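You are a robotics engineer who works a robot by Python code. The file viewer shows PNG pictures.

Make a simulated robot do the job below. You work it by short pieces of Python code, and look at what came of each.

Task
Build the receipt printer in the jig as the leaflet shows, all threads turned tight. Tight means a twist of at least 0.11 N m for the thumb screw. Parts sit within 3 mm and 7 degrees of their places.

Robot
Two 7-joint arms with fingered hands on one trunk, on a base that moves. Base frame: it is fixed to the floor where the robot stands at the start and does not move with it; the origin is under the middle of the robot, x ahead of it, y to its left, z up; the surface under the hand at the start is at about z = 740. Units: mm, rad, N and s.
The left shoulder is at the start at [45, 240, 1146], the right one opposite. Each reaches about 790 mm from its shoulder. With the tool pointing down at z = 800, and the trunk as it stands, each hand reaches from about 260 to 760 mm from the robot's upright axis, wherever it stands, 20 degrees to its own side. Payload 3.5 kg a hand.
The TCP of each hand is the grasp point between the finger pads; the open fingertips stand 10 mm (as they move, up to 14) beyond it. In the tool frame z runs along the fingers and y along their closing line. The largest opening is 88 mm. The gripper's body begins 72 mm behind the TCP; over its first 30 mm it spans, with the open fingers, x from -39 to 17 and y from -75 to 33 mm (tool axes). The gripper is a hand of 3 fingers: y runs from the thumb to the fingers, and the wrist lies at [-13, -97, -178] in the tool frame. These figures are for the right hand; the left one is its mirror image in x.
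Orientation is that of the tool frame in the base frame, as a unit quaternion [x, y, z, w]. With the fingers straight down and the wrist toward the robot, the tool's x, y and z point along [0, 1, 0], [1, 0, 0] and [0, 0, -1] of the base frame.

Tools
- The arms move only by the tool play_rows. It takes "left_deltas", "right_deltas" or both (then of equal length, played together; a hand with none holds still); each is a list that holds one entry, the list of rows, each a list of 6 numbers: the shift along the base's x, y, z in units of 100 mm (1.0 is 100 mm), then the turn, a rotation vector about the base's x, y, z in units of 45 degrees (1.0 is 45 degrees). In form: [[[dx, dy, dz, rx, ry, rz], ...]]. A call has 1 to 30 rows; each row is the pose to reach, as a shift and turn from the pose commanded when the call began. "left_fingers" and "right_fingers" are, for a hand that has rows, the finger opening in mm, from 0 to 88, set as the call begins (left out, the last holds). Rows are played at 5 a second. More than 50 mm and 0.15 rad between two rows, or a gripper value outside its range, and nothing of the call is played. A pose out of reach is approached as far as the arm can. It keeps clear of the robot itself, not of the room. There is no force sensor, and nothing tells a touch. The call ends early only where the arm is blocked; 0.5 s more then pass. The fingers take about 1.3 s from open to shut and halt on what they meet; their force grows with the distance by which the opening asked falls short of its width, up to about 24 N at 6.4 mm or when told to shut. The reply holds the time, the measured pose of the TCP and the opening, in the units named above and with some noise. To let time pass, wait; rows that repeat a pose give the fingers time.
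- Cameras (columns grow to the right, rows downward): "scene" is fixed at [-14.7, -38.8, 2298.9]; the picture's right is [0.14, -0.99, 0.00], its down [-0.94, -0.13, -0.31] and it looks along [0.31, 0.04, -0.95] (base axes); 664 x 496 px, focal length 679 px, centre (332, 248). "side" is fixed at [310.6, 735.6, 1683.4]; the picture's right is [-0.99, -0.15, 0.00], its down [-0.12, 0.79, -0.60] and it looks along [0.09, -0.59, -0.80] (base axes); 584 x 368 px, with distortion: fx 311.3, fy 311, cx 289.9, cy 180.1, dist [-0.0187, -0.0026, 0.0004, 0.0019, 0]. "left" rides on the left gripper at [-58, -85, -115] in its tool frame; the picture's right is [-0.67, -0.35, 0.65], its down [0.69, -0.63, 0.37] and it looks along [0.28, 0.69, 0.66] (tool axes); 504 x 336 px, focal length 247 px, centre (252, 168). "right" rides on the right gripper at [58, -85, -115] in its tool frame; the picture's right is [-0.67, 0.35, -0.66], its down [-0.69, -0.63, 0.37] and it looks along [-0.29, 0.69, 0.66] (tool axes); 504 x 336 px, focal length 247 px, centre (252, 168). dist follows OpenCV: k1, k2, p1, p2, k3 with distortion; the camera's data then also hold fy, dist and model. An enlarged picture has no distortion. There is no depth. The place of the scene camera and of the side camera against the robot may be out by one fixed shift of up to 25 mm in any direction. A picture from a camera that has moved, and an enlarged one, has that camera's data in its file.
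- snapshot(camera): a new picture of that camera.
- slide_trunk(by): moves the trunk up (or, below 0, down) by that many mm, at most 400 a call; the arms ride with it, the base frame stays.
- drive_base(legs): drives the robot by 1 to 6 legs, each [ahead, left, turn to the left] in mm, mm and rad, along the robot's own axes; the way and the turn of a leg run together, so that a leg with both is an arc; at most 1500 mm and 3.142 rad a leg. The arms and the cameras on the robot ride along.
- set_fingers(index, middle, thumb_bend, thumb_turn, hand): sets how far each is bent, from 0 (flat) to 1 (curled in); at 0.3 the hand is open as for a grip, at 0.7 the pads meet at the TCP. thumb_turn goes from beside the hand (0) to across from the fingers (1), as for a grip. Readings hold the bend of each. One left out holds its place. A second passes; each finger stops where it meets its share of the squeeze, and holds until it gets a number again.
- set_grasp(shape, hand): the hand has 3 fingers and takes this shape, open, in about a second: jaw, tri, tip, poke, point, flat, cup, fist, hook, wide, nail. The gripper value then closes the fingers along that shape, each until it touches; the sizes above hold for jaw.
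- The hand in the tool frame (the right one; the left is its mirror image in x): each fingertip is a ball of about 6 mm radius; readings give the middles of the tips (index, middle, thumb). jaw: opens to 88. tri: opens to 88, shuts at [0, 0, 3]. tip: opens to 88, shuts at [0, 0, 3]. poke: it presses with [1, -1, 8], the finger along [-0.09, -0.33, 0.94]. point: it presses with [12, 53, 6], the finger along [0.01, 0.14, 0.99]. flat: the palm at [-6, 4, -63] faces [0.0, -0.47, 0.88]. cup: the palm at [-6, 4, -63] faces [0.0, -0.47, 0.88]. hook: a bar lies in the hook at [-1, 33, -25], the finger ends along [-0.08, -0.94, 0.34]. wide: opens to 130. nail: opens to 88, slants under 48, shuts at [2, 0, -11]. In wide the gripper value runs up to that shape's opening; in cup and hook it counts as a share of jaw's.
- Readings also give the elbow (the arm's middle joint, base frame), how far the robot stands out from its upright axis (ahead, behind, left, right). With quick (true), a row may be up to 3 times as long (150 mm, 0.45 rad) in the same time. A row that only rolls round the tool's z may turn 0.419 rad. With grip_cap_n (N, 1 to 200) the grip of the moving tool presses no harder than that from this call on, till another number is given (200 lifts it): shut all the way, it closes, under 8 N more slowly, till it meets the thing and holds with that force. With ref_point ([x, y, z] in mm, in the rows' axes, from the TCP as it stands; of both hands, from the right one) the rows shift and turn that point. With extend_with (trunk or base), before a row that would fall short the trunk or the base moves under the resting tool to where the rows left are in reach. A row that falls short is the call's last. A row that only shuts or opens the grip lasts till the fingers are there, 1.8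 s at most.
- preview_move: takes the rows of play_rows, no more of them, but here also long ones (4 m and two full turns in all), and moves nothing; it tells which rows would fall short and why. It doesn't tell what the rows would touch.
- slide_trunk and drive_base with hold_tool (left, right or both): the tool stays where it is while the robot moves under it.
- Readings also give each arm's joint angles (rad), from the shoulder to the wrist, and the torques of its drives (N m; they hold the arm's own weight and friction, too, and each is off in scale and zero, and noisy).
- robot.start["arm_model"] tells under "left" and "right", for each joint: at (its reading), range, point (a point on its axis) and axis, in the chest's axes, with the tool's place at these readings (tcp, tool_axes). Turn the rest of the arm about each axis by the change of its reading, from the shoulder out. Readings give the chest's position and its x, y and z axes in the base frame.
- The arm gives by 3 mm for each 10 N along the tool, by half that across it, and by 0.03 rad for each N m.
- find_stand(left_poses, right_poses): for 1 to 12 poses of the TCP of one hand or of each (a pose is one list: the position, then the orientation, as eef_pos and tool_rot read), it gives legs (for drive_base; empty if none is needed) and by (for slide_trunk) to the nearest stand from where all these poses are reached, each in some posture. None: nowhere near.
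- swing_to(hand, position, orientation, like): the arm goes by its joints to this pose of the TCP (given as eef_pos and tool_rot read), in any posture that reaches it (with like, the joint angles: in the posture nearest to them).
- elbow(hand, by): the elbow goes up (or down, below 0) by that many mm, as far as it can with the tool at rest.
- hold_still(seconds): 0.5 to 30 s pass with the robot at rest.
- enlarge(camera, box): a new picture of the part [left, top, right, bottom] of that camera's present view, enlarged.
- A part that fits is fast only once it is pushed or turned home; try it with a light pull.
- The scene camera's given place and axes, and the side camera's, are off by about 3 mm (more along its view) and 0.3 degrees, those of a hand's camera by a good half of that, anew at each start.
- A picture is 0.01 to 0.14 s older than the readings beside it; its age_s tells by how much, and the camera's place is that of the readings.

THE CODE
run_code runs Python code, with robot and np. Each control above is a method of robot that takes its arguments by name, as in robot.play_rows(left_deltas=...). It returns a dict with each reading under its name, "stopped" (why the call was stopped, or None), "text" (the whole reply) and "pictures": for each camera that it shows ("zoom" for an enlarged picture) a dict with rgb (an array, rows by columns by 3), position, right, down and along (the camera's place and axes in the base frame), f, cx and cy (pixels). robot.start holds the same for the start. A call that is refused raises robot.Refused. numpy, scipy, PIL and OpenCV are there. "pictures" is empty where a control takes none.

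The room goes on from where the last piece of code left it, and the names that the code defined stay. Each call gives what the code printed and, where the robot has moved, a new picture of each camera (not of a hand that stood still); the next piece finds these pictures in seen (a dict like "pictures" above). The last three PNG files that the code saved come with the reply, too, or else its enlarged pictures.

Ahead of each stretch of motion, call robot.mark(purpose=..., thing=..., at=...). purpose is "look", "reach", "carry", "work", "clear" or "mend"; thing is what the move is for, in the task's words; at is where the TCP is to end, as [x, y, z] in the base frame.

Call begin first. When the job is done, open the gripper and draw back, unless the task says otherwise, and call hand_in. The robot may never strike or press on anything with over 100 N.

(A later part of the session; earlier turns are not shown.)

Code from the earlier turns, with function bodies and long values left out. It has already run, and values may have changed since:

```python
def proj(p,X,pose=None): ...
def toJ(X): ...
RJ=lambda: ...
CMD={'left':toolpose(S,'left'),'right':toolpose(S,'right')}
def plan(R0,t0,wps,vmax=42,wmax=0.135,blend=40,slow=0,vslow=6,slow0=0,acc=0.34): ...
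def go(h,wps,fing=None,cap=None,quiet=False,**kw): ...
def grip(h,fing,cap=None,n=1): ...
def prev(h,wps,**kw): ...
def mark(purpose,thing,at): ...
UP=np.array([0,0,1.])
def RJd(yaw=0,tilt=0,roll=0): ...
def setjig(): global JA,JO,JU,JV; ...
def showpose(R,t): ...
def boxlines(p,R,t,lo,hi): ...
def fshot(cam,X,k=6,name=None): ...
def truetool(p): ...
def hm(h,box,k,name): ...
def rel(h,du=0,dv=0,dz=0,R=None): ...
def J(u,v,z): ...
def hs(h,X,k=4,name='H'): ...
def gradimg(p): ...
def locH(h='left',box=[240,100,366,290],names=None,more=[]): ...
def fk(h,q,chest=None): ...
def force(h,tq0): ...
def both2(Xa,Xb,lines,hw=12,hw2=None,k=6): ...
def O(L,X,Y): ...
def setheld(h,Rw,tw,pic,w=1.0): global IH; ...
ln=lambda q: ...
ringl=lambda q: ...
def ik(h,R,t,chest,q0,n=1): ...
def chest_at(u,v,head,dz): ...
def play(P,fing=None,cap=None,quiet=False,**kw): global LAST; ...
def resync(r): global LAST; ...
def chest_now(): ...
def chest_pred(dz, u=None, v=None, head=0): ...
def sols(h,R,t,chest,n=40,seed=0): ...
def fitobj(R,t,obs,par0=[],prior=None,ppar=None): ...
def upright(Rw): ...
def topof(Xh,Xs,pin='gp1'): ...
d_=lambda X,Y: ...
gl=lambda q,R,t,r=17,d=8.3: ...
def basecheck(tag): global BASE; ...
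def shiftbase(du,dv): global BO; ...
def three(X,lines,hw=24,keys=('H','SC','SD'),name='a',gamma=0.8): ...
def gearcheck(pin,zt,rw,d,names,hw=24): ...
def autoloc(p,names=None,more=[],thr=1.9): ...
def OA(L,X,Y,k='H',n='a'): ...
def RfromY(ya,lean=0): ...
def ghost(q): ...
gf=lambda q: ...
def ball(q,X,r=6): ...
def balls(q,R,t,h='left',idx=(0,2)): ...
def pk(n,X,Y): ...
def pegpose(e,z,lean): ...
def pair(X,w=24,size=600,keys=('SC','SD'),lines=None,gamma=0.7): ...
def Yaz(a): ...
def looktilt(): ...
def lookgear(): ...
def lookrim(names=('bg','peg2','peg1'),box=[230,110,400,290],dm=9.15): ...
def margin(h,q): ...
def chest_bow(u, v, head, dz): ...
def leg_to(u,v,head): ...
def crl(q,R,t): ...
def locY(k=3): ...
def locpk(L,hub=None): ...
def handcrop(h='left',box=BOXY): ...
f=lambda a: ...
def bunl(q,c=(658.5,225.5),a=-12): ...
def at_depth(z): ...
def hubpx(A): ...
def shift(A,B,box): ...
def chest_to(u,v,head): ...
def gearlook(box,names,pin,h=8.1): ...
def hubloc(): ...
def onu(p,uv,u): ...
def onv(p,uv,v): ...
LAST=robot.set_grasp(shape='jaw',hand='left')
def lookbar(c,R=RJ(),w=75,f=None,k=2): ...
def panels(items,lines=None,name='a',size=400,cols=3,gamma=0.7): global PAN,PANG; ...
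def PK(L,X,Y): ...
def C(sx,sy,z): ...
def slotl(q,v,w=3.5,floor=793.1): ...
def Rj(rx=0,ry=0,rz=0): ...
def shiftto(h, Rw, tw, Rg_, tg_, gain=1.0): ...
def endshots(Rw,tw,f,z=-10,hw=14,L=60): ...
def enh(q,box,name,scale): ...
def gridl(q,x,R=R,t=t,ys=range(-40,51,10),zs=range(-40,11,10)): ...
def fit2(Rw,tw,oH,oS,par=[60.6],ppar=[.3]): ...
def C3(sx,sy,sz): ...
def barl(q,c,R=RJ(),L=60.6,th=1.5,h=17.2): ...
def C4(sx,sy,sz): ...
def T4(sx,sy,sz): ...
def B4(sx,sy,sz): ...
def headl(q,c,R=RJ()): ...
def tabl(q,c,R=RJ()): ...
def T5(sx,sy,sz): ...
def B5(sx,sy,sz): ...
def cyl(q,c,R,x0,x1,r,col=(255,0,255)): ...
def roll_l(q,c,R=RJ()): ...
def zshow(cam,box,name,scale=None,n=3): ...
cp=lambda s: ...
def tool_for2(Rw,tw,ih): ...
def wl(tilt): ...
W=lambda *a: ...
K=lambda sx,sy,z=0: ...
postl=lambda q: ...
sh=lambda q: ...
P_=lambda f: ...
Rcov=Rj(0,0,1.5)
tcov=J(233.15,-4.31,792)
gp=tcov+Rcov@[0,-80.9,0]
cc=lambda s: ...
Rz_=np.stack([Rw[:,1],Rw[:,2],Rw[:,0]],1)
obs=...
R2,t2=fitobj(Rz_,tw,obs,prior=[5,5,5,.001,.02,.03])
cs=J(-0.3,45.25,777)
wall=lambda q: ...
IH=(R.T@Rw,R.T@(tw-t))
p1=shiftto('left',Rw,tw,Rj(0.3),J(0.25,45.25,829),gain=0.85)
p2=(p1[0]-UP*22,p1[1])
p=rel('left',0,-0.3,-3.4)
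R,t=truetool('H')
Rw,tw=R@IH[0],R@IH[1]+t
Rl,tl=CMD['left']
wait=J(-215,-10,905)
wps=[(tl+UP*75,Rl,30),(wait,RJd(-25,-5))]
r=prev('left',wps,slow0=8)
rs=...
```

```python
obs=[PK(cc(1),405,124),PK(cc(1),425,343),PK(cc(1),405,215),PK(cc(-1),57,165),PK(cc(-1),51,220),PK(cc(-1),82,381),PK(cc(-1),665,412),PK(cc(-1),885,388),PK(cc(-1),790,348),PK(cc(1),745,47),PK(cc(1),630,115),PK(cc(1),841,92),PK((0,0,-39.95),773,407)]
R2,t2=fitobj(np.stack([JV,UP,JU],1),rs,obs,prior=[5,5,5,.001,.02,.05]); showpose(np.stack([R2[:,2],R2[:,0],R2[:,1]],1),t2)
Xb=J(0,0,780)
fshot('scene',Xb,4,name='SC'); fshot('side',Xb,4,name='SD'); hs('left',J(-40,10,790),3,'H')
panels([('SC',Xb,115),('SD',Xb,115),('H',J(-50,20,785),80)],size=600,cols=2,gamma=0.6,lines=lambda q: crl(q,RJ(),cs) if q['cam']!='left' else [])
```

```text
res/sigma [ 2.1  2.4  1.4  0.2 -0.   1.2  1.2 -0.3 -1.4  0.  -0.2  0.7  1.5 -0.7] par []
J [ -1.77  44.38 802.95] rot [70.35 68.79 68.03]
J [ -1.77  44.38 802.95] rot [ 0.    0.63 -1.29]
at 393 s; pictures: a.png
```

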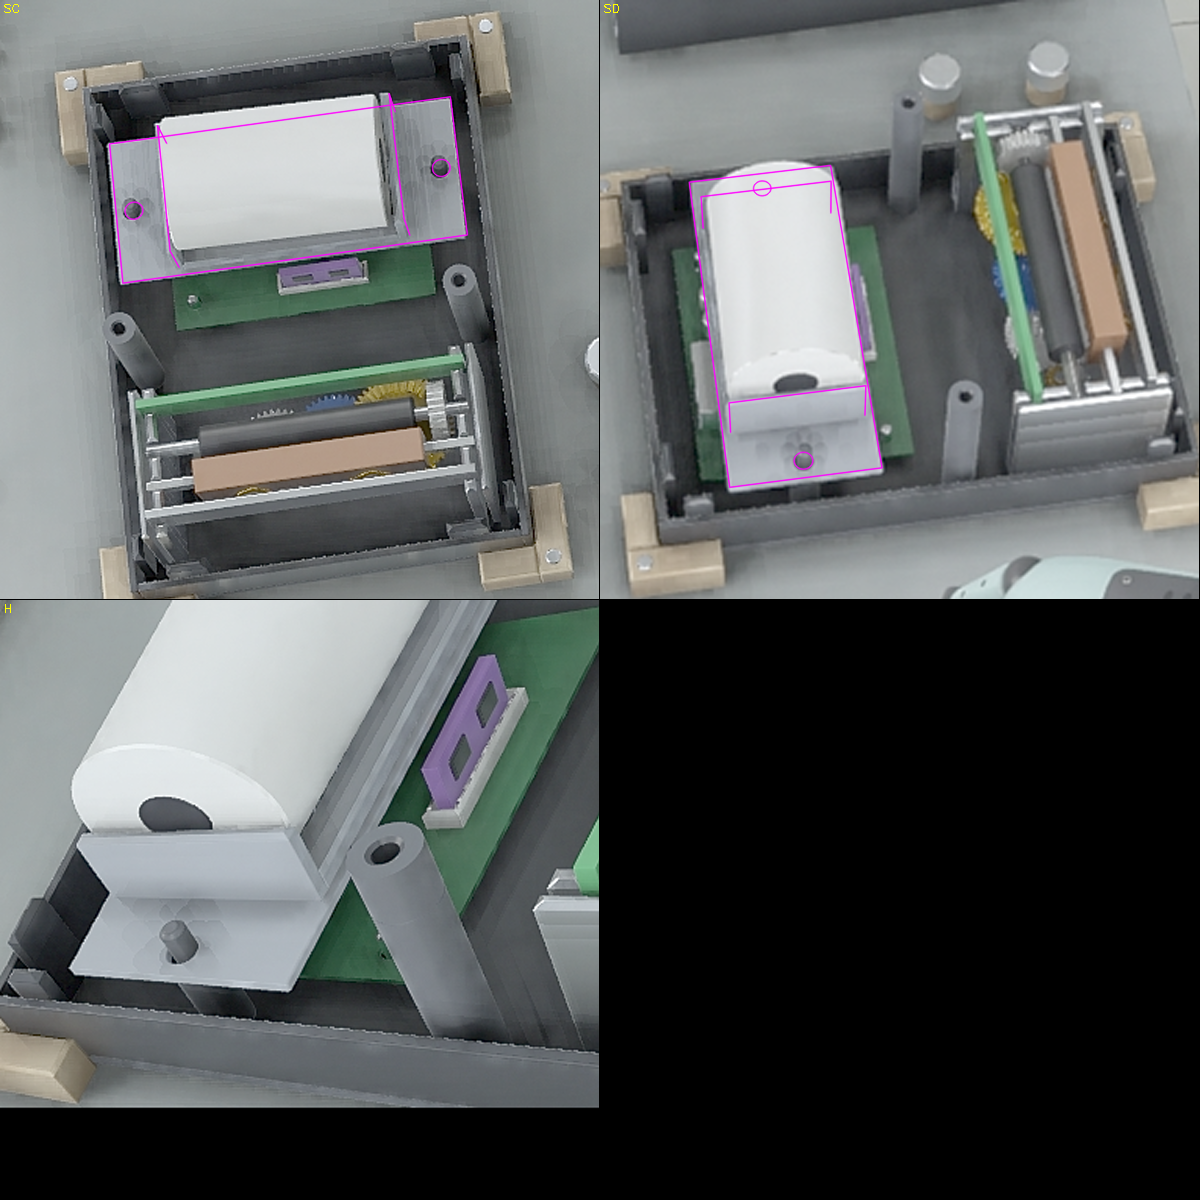

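```python
def covl(q,R,t,h=51.5):
    L=boxlines(q,R,t,(-75,-100,-h),(75,100,0))
    L.append(proj(q,np.array([(-46.6,-61.8,0),(46.6,-61.8,0),(46.6,83.1,0),(-46.6,83.1,0),(-46.6,-61.8,0)])@R.T+t))
    for c,w in(((-63,-11.9),3),((63,-11.9),3),((-22,-82.8),4.2),((22,-82.8),4.2)):
        L.append(proj(q,np.array([(c[0]+a*w,c[1]+b*w,0) for a,b in((-1,-1),(1,-1),(1,1),(-1,1),(-1,-1))])@R.T+t))
    return L
hm('right',[70,20,350,330],3,'HR'); R,t=truetool('HR'); print(toJ(t),LAST['right_fingertips'])
fshot('scene',tcov,3.6,name='SC'); fshot('side',tcov,5,name='SD')
panels([('SC',tcov,125),('SD',tcov,125),('HR',gp+UP*5-JU*15,75),('HR',tcov+Rcov@[-46,70,0],25)],size=600,cols=2,gamma=0.6,lines=lambda q: covl(q,Rcov,tcov)+balls(q,R,t,'right',(0,1,2)))
```

```text
[233.49 -86.14 810.43] [[5.0, 31.6, 2.7], [-9.8, 32.4, 3.4], [0.3, -31.8, 2.4]]
at 393 s; pictures: a.png
```

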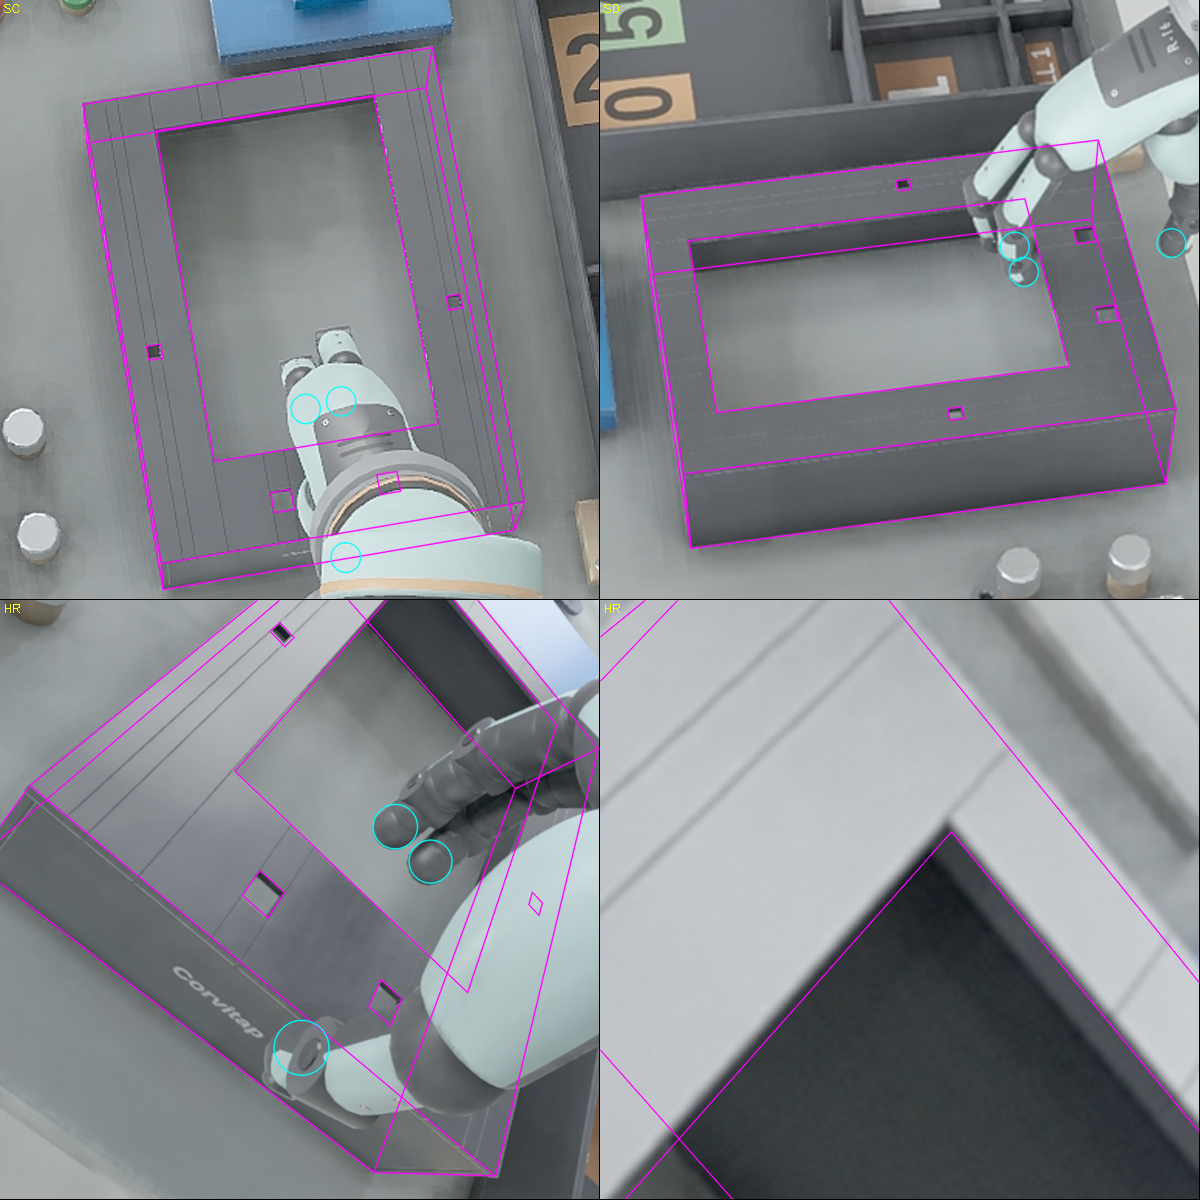

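```python
p=rel('right',0,0.6,-19.6)
mark('reach','top cover',p[0])
go('right',[p],slow=20,vslow=6)
hs('right',gp,2,'HR'); R,t=truetool('HR'); c=toJ(t); print(c)
if 789.6<c[2]<792.3:
    grip('right',0,cap=16,n=2)
hm('right',[70,20,350,330],3,'HR'); R,t=truetool('HR'); print(toJ(t),LAST['right_fingertips'])
print([(Rcov.T@(R@b+t-tcov)).round(1) for b in LAST['right_fingertips']])
fshot('scene',tcov,3.6,name='SC'); fshot('side',tcov,5,name='SD')
panels([('SC',tcov,125),('SD',tcov,125),('HR',gp+UP*5-JU*15,60),('SD',gp,40)],size=600,cols=2,gamma=0.6,lines=lambda q: covl(q,Rcov,tcov)+balls(q,R,t,'right',(0,1,2)))
```

```text
right t=394.5 J [234.01 -86.61 791.4 ] off [-1.26 -2.03  2.  ] rot off [-0.11 -0.23  0.29] open 51.3 
[233.62 -85.73 791.1 ]
right t=396.0 J [233.62 -86.5  789.7 ] off [-1.64 -1.92  0.3 ] rot off [-0.27 -0.21  0.13] open 32.1 
[233.6  -85.93 790.38] [[5.6, 21.1, 3.6], [-9.1, 22.7, 3.0], [-0.2, -23.2, 1.9]]
[array([ -7.3, -60.5,  -5.3]), array([  7.4, -58.9,  -4.7]), array([  -1.4, -104.8,   -3.4])]
at 396 s; pictures: scene, right, side, a.png
```

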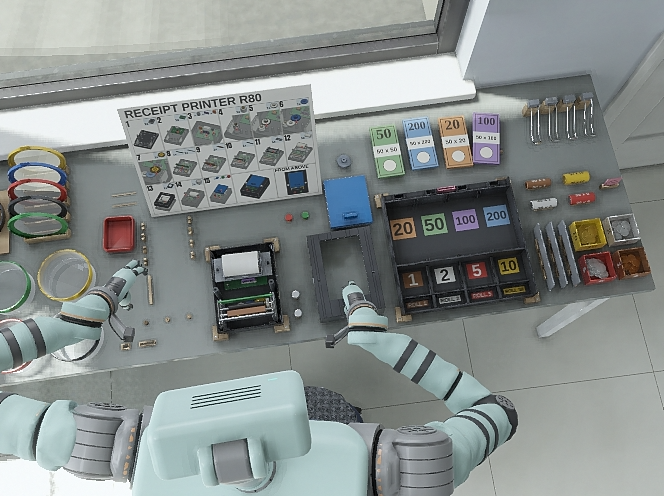

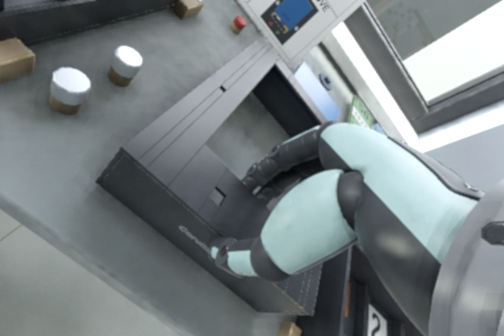

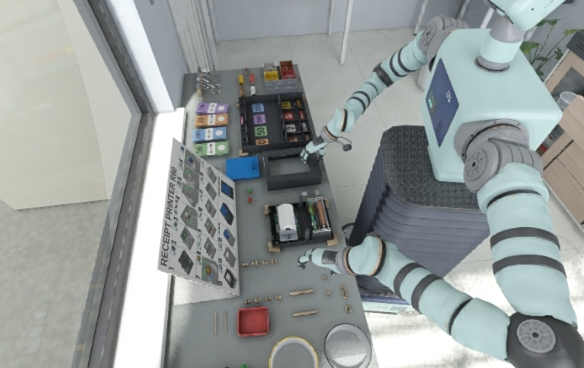

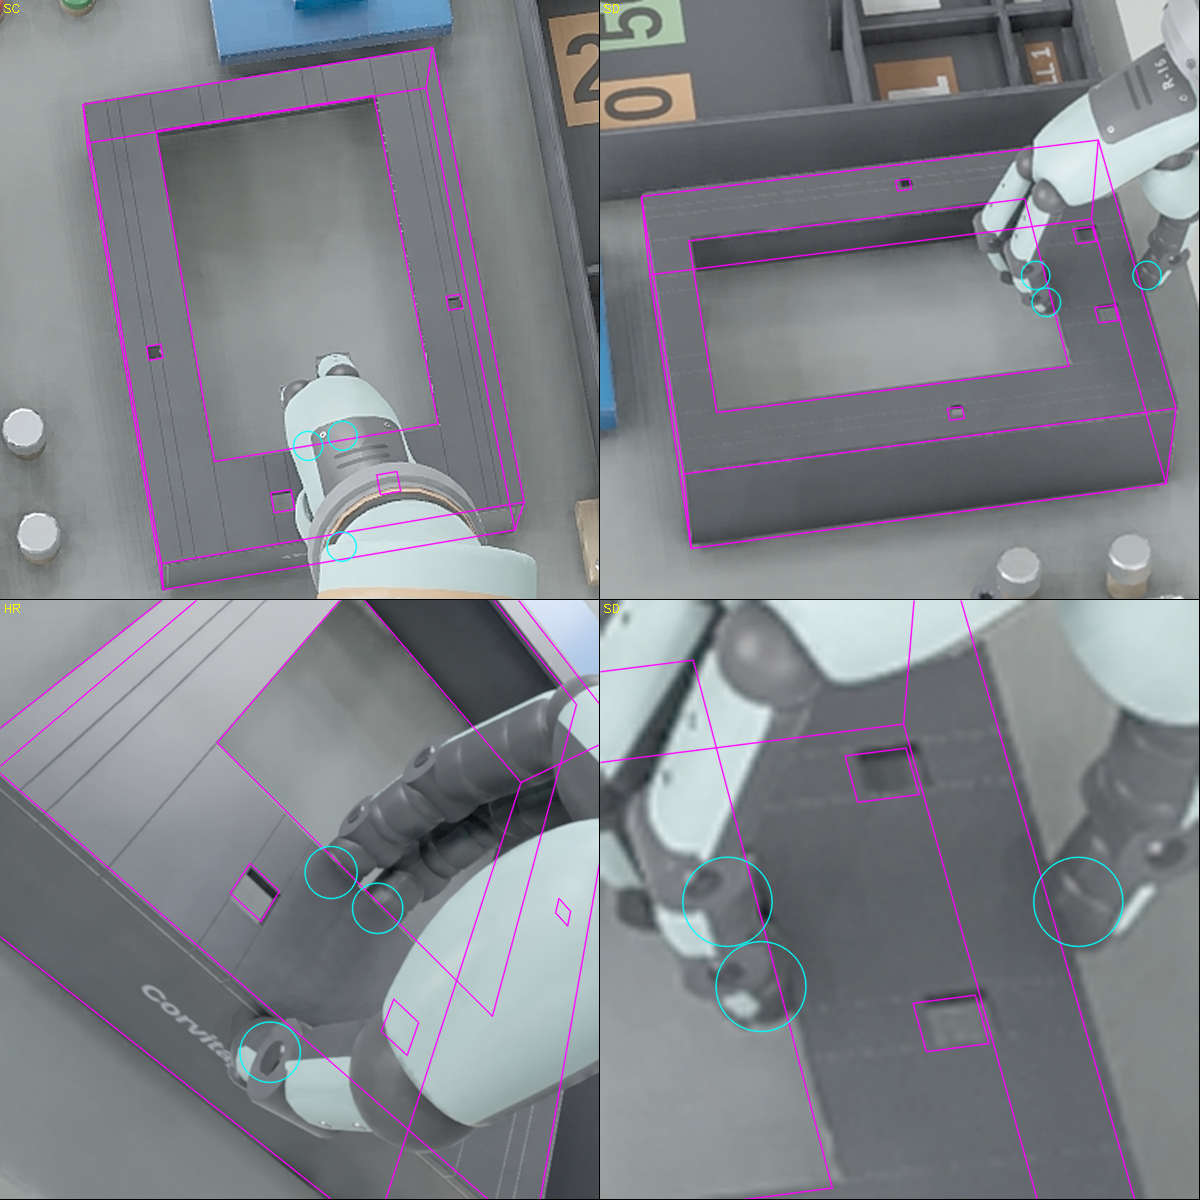

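```python
R,t=truetool('HR'); IHC=(R.T@Rcov,R.T@(tcov-Rcov@[0,0.5,0]-t)); print(IHC[1])
p=rel('right',0,0,25)
mark('carry','top cover',p[0])
go('right',[p],slow0=10)
hm('right',[70,20,350,330],3,'HR'); R,t=truetool('HR'); Rw,tw=R@IHC[0],R@IHC[1]+t; showpose(Rw,tw); print(LAST['right_fingertips'])
fshot('scene',tw,3.6,name='SC'); fshot('side',tw,5,name='SD')
panels([('SC',tw,125),('SD',tw-UP*20,125)],size=700,cols=2,gamma=0.6,lines=lambda q: covl(q,Rw,tw))
```

```text
[-1.88 81.1  -1.96]
right t=396.9 J [234.01 -85.88 816.2 ] off [-1.25 -1.3   1.8 ] rot off [-0.27 -0.21  0.19] open 23.7 
J [233.95  -4.05 818.17] rot [-0.09  0.03  1.52]
[[4.7, 17.3, 1.5], [-9.0, 15.1, 2.3], [-1.4, -19.2, 2.8]]
at 397 s; pictures: scene, right, side, a.png
```

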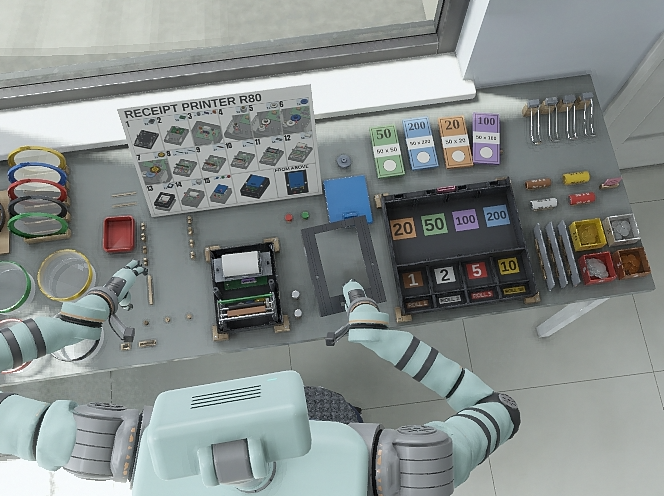

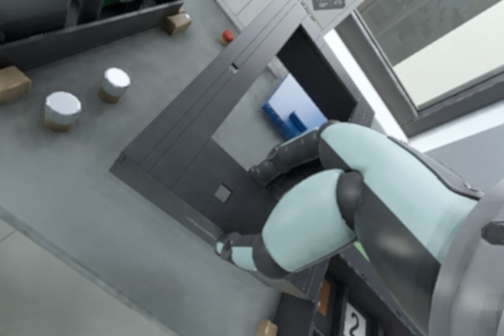

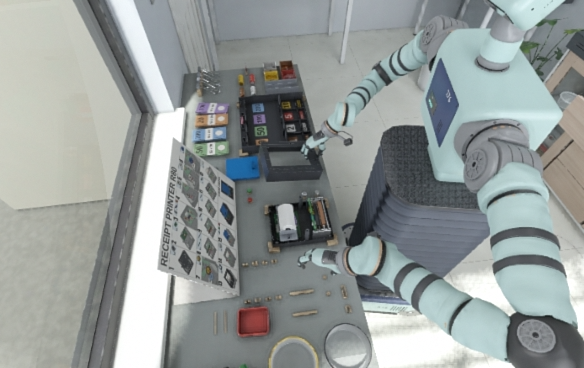

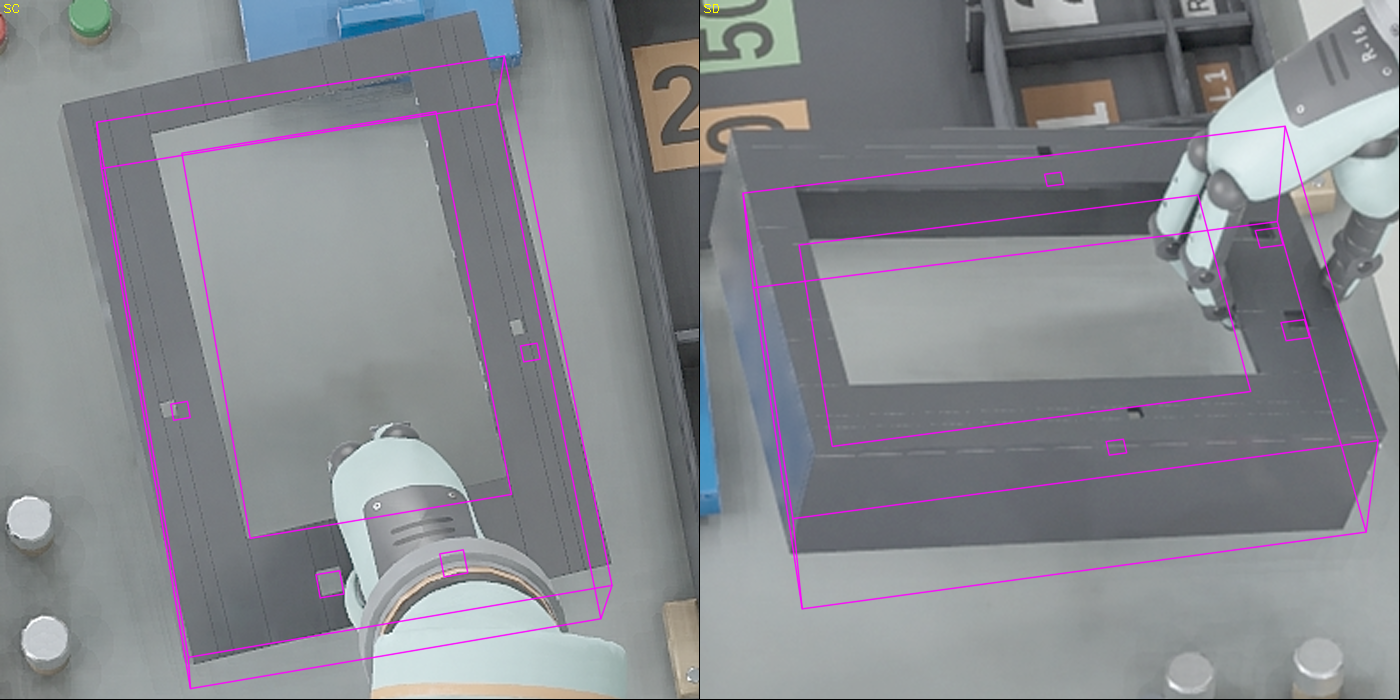

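```python
obs=[PK((-75,100,0),62,104),PK((75,100,0),476,10),PK((-75,-100,0),194,664),PK((75,-100,0),610,562),PK((-46.6,83.1,0),150,133),PK((-46.6,-61.8,0),248,537),PK((-63,-11.9,0),168,409),PK((63,-11.9,0),517,327),
PK((75,100,0),733,130),PK((-75,100,0),815,456),PK((-75,-100,0),1386,431),PK((-75,100,-51.5),792,552),PK((-75,-100,-51.5),1342,528),PK((-46.6,83.1,0),848,385),PK((-46.6,-61.8,0),1260,373),PK((-63,-11.9,0),1135,412)]
Rw,tw=fitobj(Rw,tw,obs,prior=[15,15,15,.5,.3,.3])
print([(Rw.T@(R@b+t-tw)).round(1) for b in LAST['right_fingertips']])
fshot('side',t,6,name='SD2'); hs('right',t,3,'HR2')
panels([('SD2',t,45),('HR2',t,45)],size=600,cols=2,gamma=0.6,lines=lambda q: covl(q,Rw,tw)+balls(q,R,t,'right',(0,1,2)))
```

```text
res/sigma [-1.   2.  -1.3  1.  -0.8 -0.3  0.6  1.6  1.9  1.4 -0.9  0.4  0.6 -0.7  0.7 -1.2 -2.5 -2.5  0.7 -4.3  0.7 -0.3 -3.   4.4  1.9  0.   0.9  0.9 -1.2 -0.8 -1.4  1.7] par []
J [228.46  -4.87 842.53] rot [12.99  1.39  5.56]
[array([ -5.1, -67.5, -12.6]), array([  8.4, -70.7, -12.5]), array([  -1.6, -103.6,   -5.3])]
at 397 s; pictures: a.png
```

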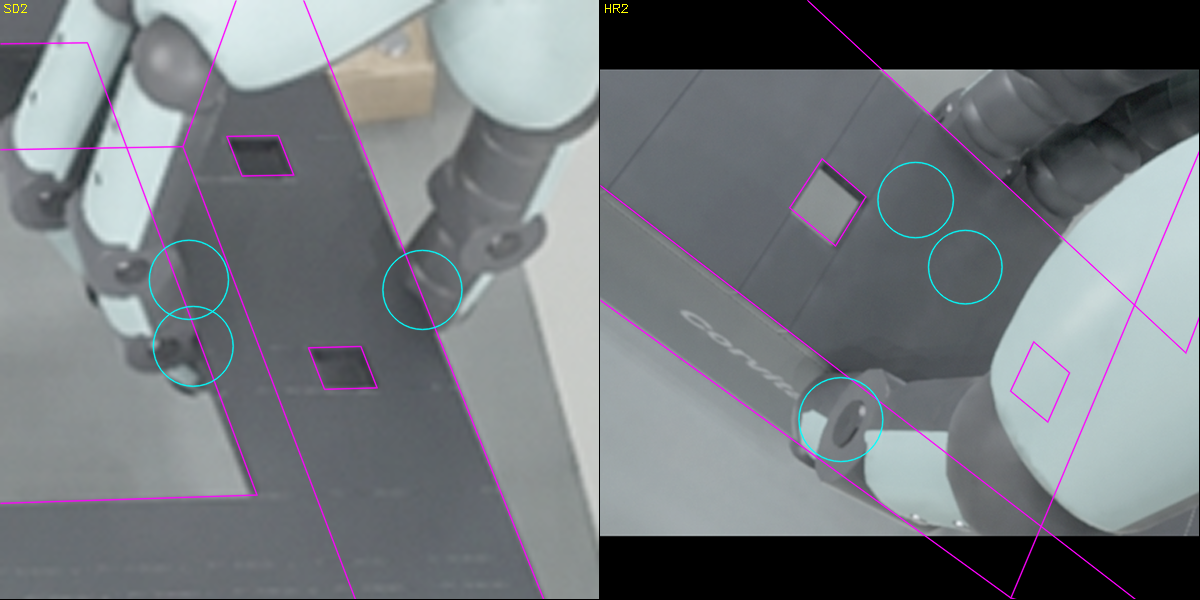

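```python
R,t=truetool('HR'); IHC=(R.T@Rw,R.T@(tw-t))
p1=shiftto('right',Rw,tw,RJ(),J(233,-5,802)); p2=(p1[0]-UP*11,p1[1])
print(toJ(p2[0]))
r=prev('right',[p1+(4,),p2],slow=12,vslow=5,wmax=0.07)
if 'every row' in r['text']:
    mark('mend','top cover',p2[0])
    go('right',[p1+(4,),p2],slow=12,vslow=5,wmax=0.07)
    hs('right',CMD['right'][1],2,'HR'); R,t=truetool('HR'); Rw,tw=R@IHC[0],R@IHC[1]+t; showpose(Rw,tw); print(LAST['right_fingertips'])
    fshot('scene',tw,3.6,name='SC'); fshot('side',tw,5,name='SD')
    panels([('SC',tw,125),('SD',tw-UP*20,125)],size=700,cols=2,gamma=0.6,lines=lambda q: covl(q,RJ(),J(233,-5,792)))
```

```text
[232.26 -89.28 781.64]
10 rows: every row is in reach
right fingertips at the last pose, as now bent (base frame): [[366.0, -20.0, 777.0], [367.0, -34.0, 778.0], [333.0, -33.0, 785.0]]
right t=399.2 J [230.37 -89.7  785.3 ] off [-1.89 -0.42  3.66] rot off [-0.07 -0.07 -0.01] open 23.8 
J [233.11  -4.54 793.57] rot [ 0.32  0.07 -0.25]
[[4.7, 17.3, 1.5], [-9.0, 15.1, 2.3], [0.1, -18.3, 1.7]]
at 399 s; pictures: scene, right, side, a.png
```

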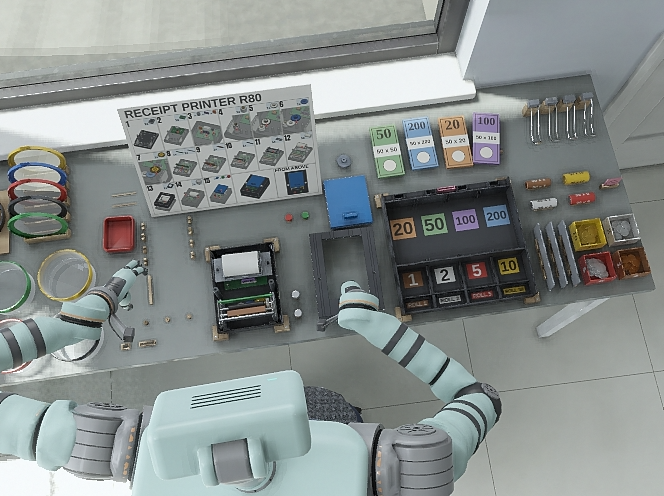

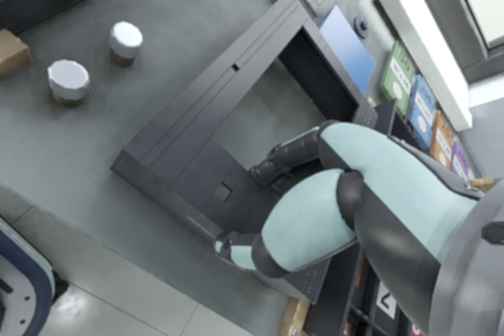

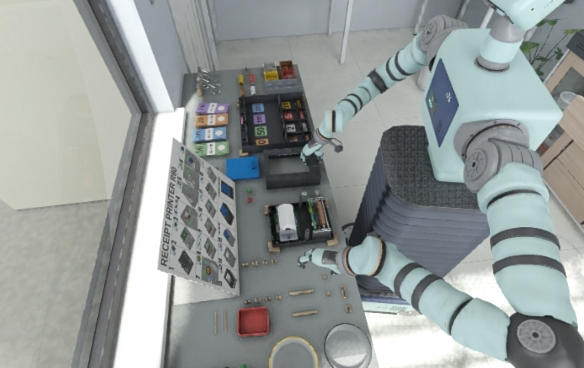

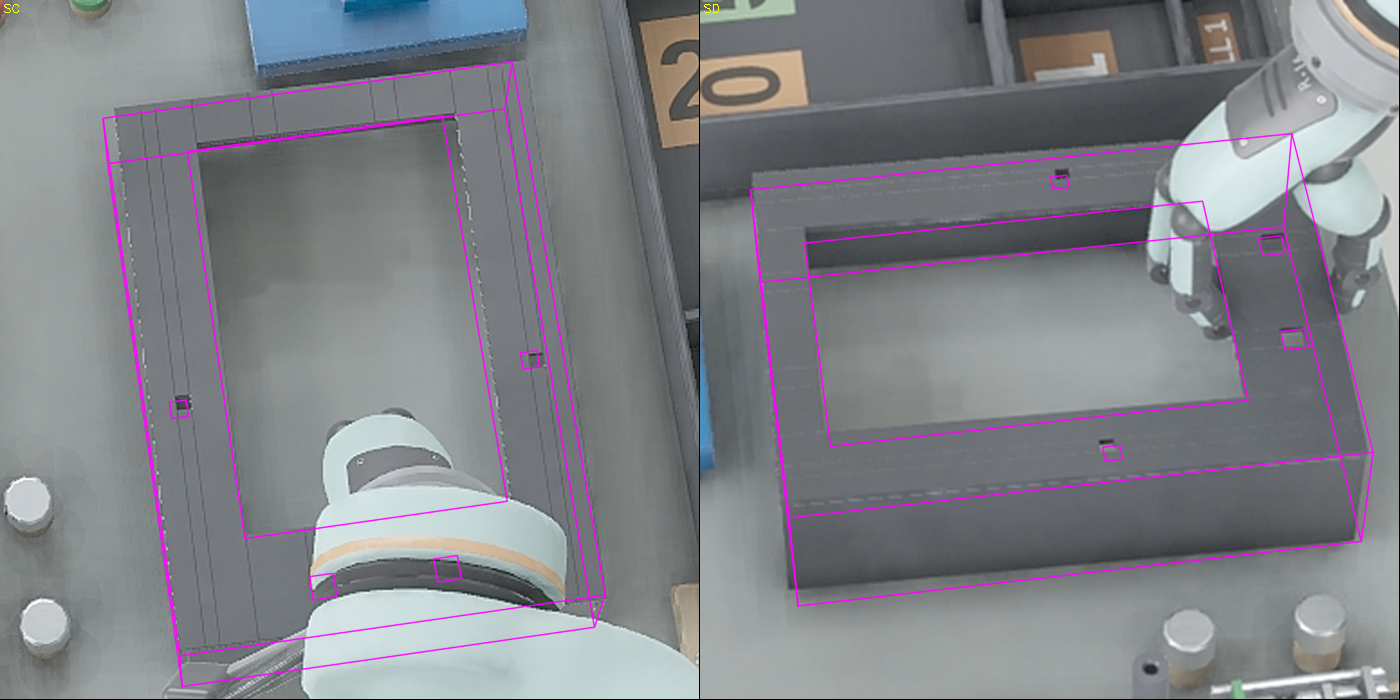

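```python
Rc,tc=CMD['right']
g2=J(232.6,-84.2,792.2); Rp=RJd(-1.0,0)
mark('mend','top cover',g2)
play({'right':[(tc+UP*1.5,Rc)]*4+plan(Rc,tc+UP*1.5,[(g2,Rp)],wmax=0.08)},{'right':52})
hm('right',[70,20,350,330],3,'HR'); R,t=truetool('HR'); print(toJ(t),LAST['right_fingertips'])
tw=J(233.5,-5,792)
fshot('scene',tw,3.6,name='SC'); fshot('side',tw,5,name='SD')
panels([('SC',tw,125),('SD',tw-UP*20,125)],size=700,cols=2,gamma=0.6)
```

```text
right t=401.7 J [230.8  -86.18 794.1 ] off [-1.8  -1.98  1.9 ] rot off [-0.02 -0.16  0.33] open 50.5 
[230.75 -85.09 794.74] [[4.8, 31.8, 3.1], [-8.4, 32.1, 2.0], [-0.3, -33.8, 1.4]]
at 402 s; pictures: scene, right, side, a.png
```

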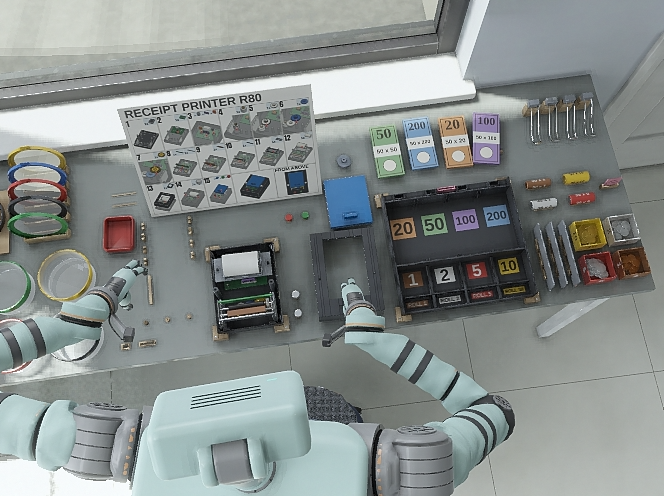

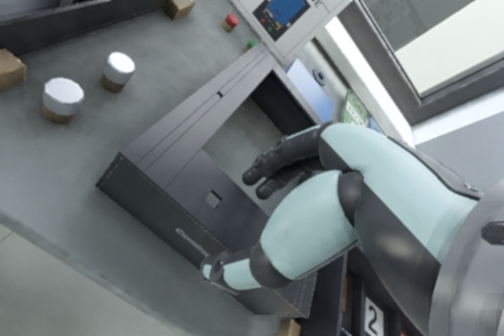

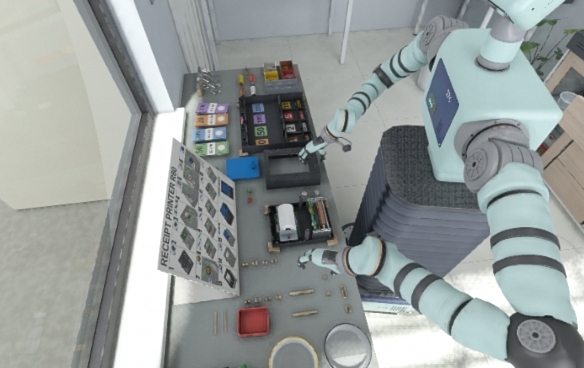

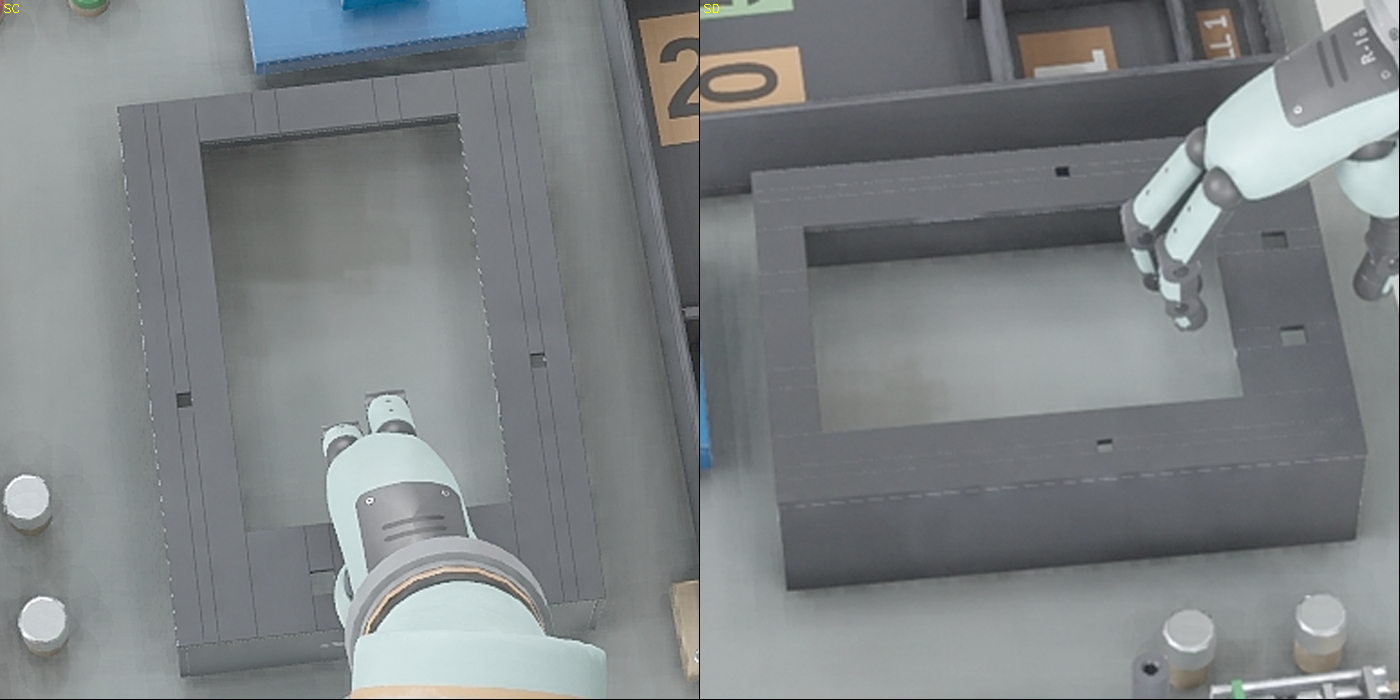

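```python
obs=[PK((-75,100,0),118,107),PK((75,100,0),527,60),PK((-75,-100,0),176,647),PK((75,-100,0),606,597),PK((-46.6,83.1,0),200,144),PK((46.6,83.1,0),459,114),PK((-46.6,-61.8,0),245,533),PK((46.6,-61.8,0),513,503),PK((-63,-11.9,0),184,400),PK((63,-11.9,0),538,360),
PK((75,100,0),752,171),PK((-75,100,0),778,502),PK((-75,-100,0),1367,453),PK(lambda p:(-75,100,-p[0]),787,590),PK(lambda p:(-75,-100,-p[0]),1356,539),PK((-46.6,83.1,0),823,431),PK((46.6,83.1,0),804,227),PK((-46.6,-61.8,0),1243,396),PK((-63,-11.9,0),1104,445),PK((63,-11.9,0),1063,171)]
Rcov,tcov=fitobj(RJ(),tw,obs,[51],prior=[15,15,15,.004,.004,.3])
print([(Rcov.T@(R@b+t-tcov)).round(1) for b in LAST['right_fingertips']])
fshot('side',t,6,name='SD2')
panels([('SD2',t+JV*10,40),('HR',t,45)],size=600,cols=2,gamma=0.6,lines=lambda q: covl(q,Rcov,tcov)+balls(q,R,t,'right',(0,1,2)))
```

```text
res/sigma [-0.7  0.7  2.3  2.5  2.8  0.4 -1.   1.6  1.  -1.8 -2.9  0.3  2.2 -1.9 -4.2 -2.1  0.6  0.7 -1.1  0.7 -0.1  0.3  0.1  0.5  0.1 -2.1 -0.3 -0.7 -1.3  0.6 -0.9  0.6 -0.2
 -1.1  0.6 -0.5  1.5  1.  -0.4  0.2] par [50.93]
J [236.08  -5.12 792.57] rot [ 0.15 -0.4  -1.71]
[array([ -8.2, -48.4,  -0.8]), array([  4.9, -47.9,   0.3]), array([  -2.1, -113.9,    1.1])]
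at 402 s; pictures: a.png
```

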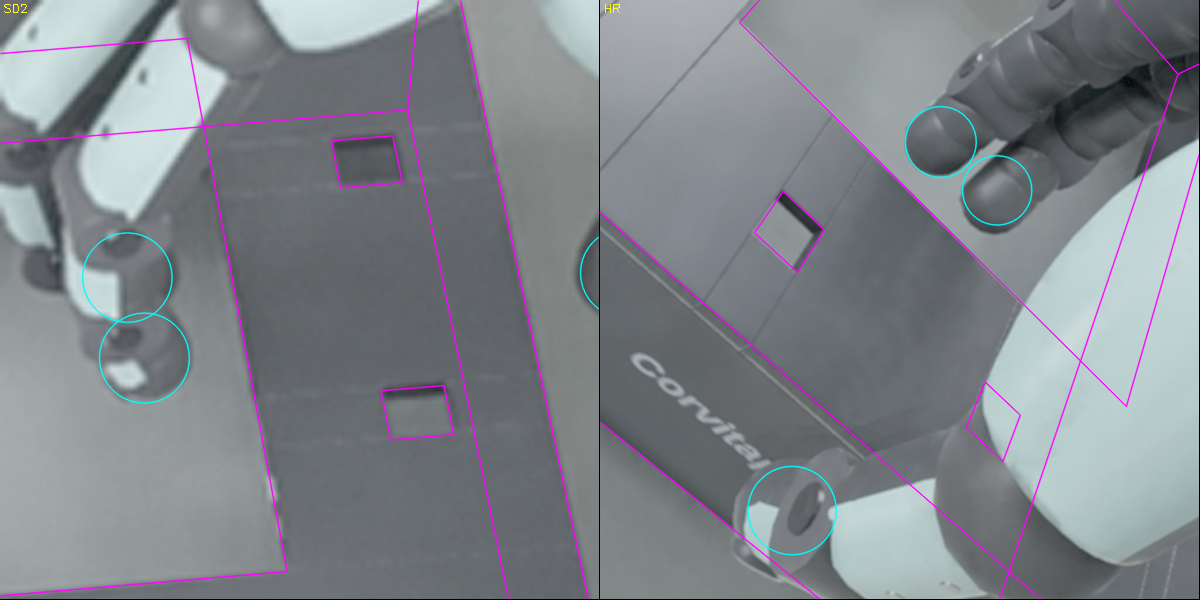

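```python
Rc,tc=CMD['right']
p=(tc+JU*0.8-UP*2.4,RJd(-1.9,-3))
mark('mend','top cover',p[0])
play({'right':[((tc+p[0])/2,RJd(-1.45,-1.5)),p,p]})
hs('right',t,3,'HR'); R,t=truetool('HR'); print(toJ(t))
d=np.array([(Rcov.T@(R@np.array(b)+t-tcov)) for b in [(5.2,23,3.3),(-9,23,3.1),(0,-24,2.0)]]); print(d.round(1))
if -3.3<d[:2,2].mean()<-1.6:
    grip('right',0,cap=11,n=2)
    hs('right',t,3,'HR'); R,t=truetool('HR'); print(toJ(t),LAST['right_fingertips']); print([(Rcov.T@(R@b+t-tcov)).round(1) for b in LAST['right_fingertips']])
fshot('side',t,6,name='SD2')
panels([('SD2',t+JV*5,40),('HR',t,42)],size=600,cols=2,gamma=0.6,lines=lambda q: covl(q,Rcov,tcov)+balls(q,R,t,'right',(0,1,2)))
```

```text
right t=402.6 J [232.12 -85.95 792.5 ] off [-1.28 -1.75  2.7 ] rot off [-0.25 -0.19  0.17] open 50.5 
[232.68 -85.04 792.65]
[[  -6.2  -56.9   -1.9]
 [   8.   -56.9   -1.8]
 [  -1.  -103.9   -2.8]]
right t=404.6 J [232.09 -86.04 792.9 ] off [-1.31 -1.84  3.1 ] rot off [-0.19 -0.28  0.24] open 32.7 
[232.68 -85.19 793.04] [[4.7, 22.4, 4.2], [-8.9, 21.5, 3.3], [0.6, -24.2, 2.2]]
[array([ -5.7, -57.6,  -2.4]), array([  7.9, -58.5,  -1.6]), array([  -1.6, -104.2,   -2.6])]
at 405 s; pictures: scene, right, side, a.png
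```

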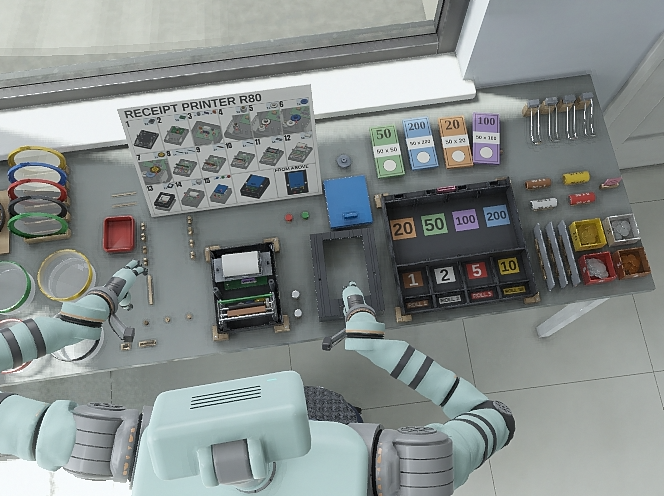

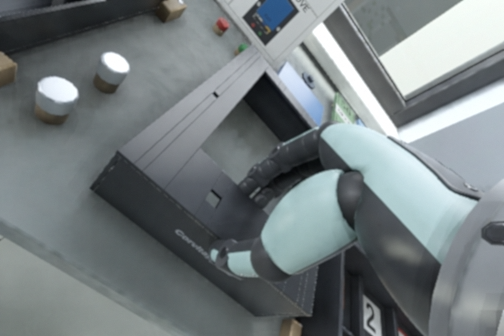

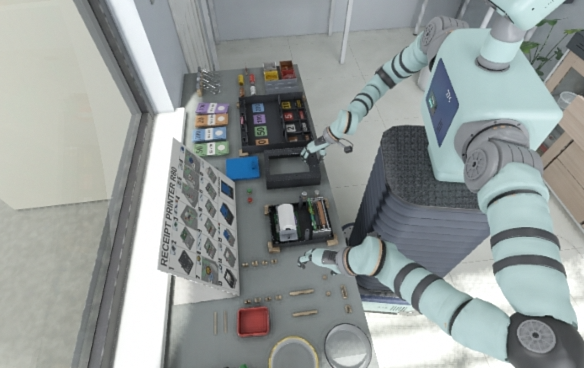

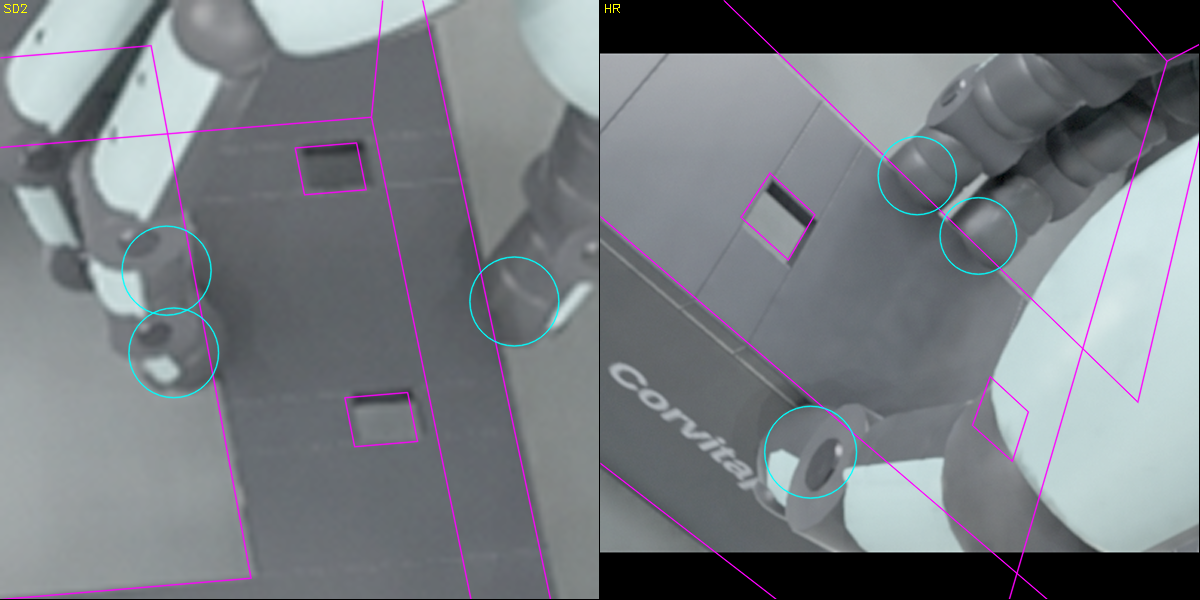

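```python
R,t=truetool('HR'); IHC=(R.T@Rcov,R.T@(tcov-Rcov@[0,0.6,0]-t)); print(IHC[1])
p=rel('right',0,0,22)
mark('carry','top cover',p[0])
go('right',[p],slow0=10)
hs('right',t+UP*22,2,'HR'); R,t=truetool('HR'); Rw,tw=R@IHC[0],R@IHC[1]+t; showpose(Rw,tw); print(LAST['right_fingertips'])
fshot('scene',tw,3.6,name='SC'); fshot('side',tw,5,name='SD')
panels([('SC',tw,125),('SD',tw-UP*20,125)],size=700,cols=2,gamma=0.6,lines=lambda q: covl(q,Rw,tw))
```

```text
[-1.07 79.42  4.45]
right t=405.7 J [232.78 -84.79 814.3 ] off [-0.62 -0.59  2.5 ] rot off [-0.18 -0.28  0.17] open 23.0 
J [236.1   -5.08 813.54] rot [ 0.17 -0.37 -1.76]
[[4.2, 10.9, 1.2], [-9.5, 15.4, 2.1], [1.1, -8.3, -0.3]]
at 406 s; pictures: scene, right, side, a.png
```

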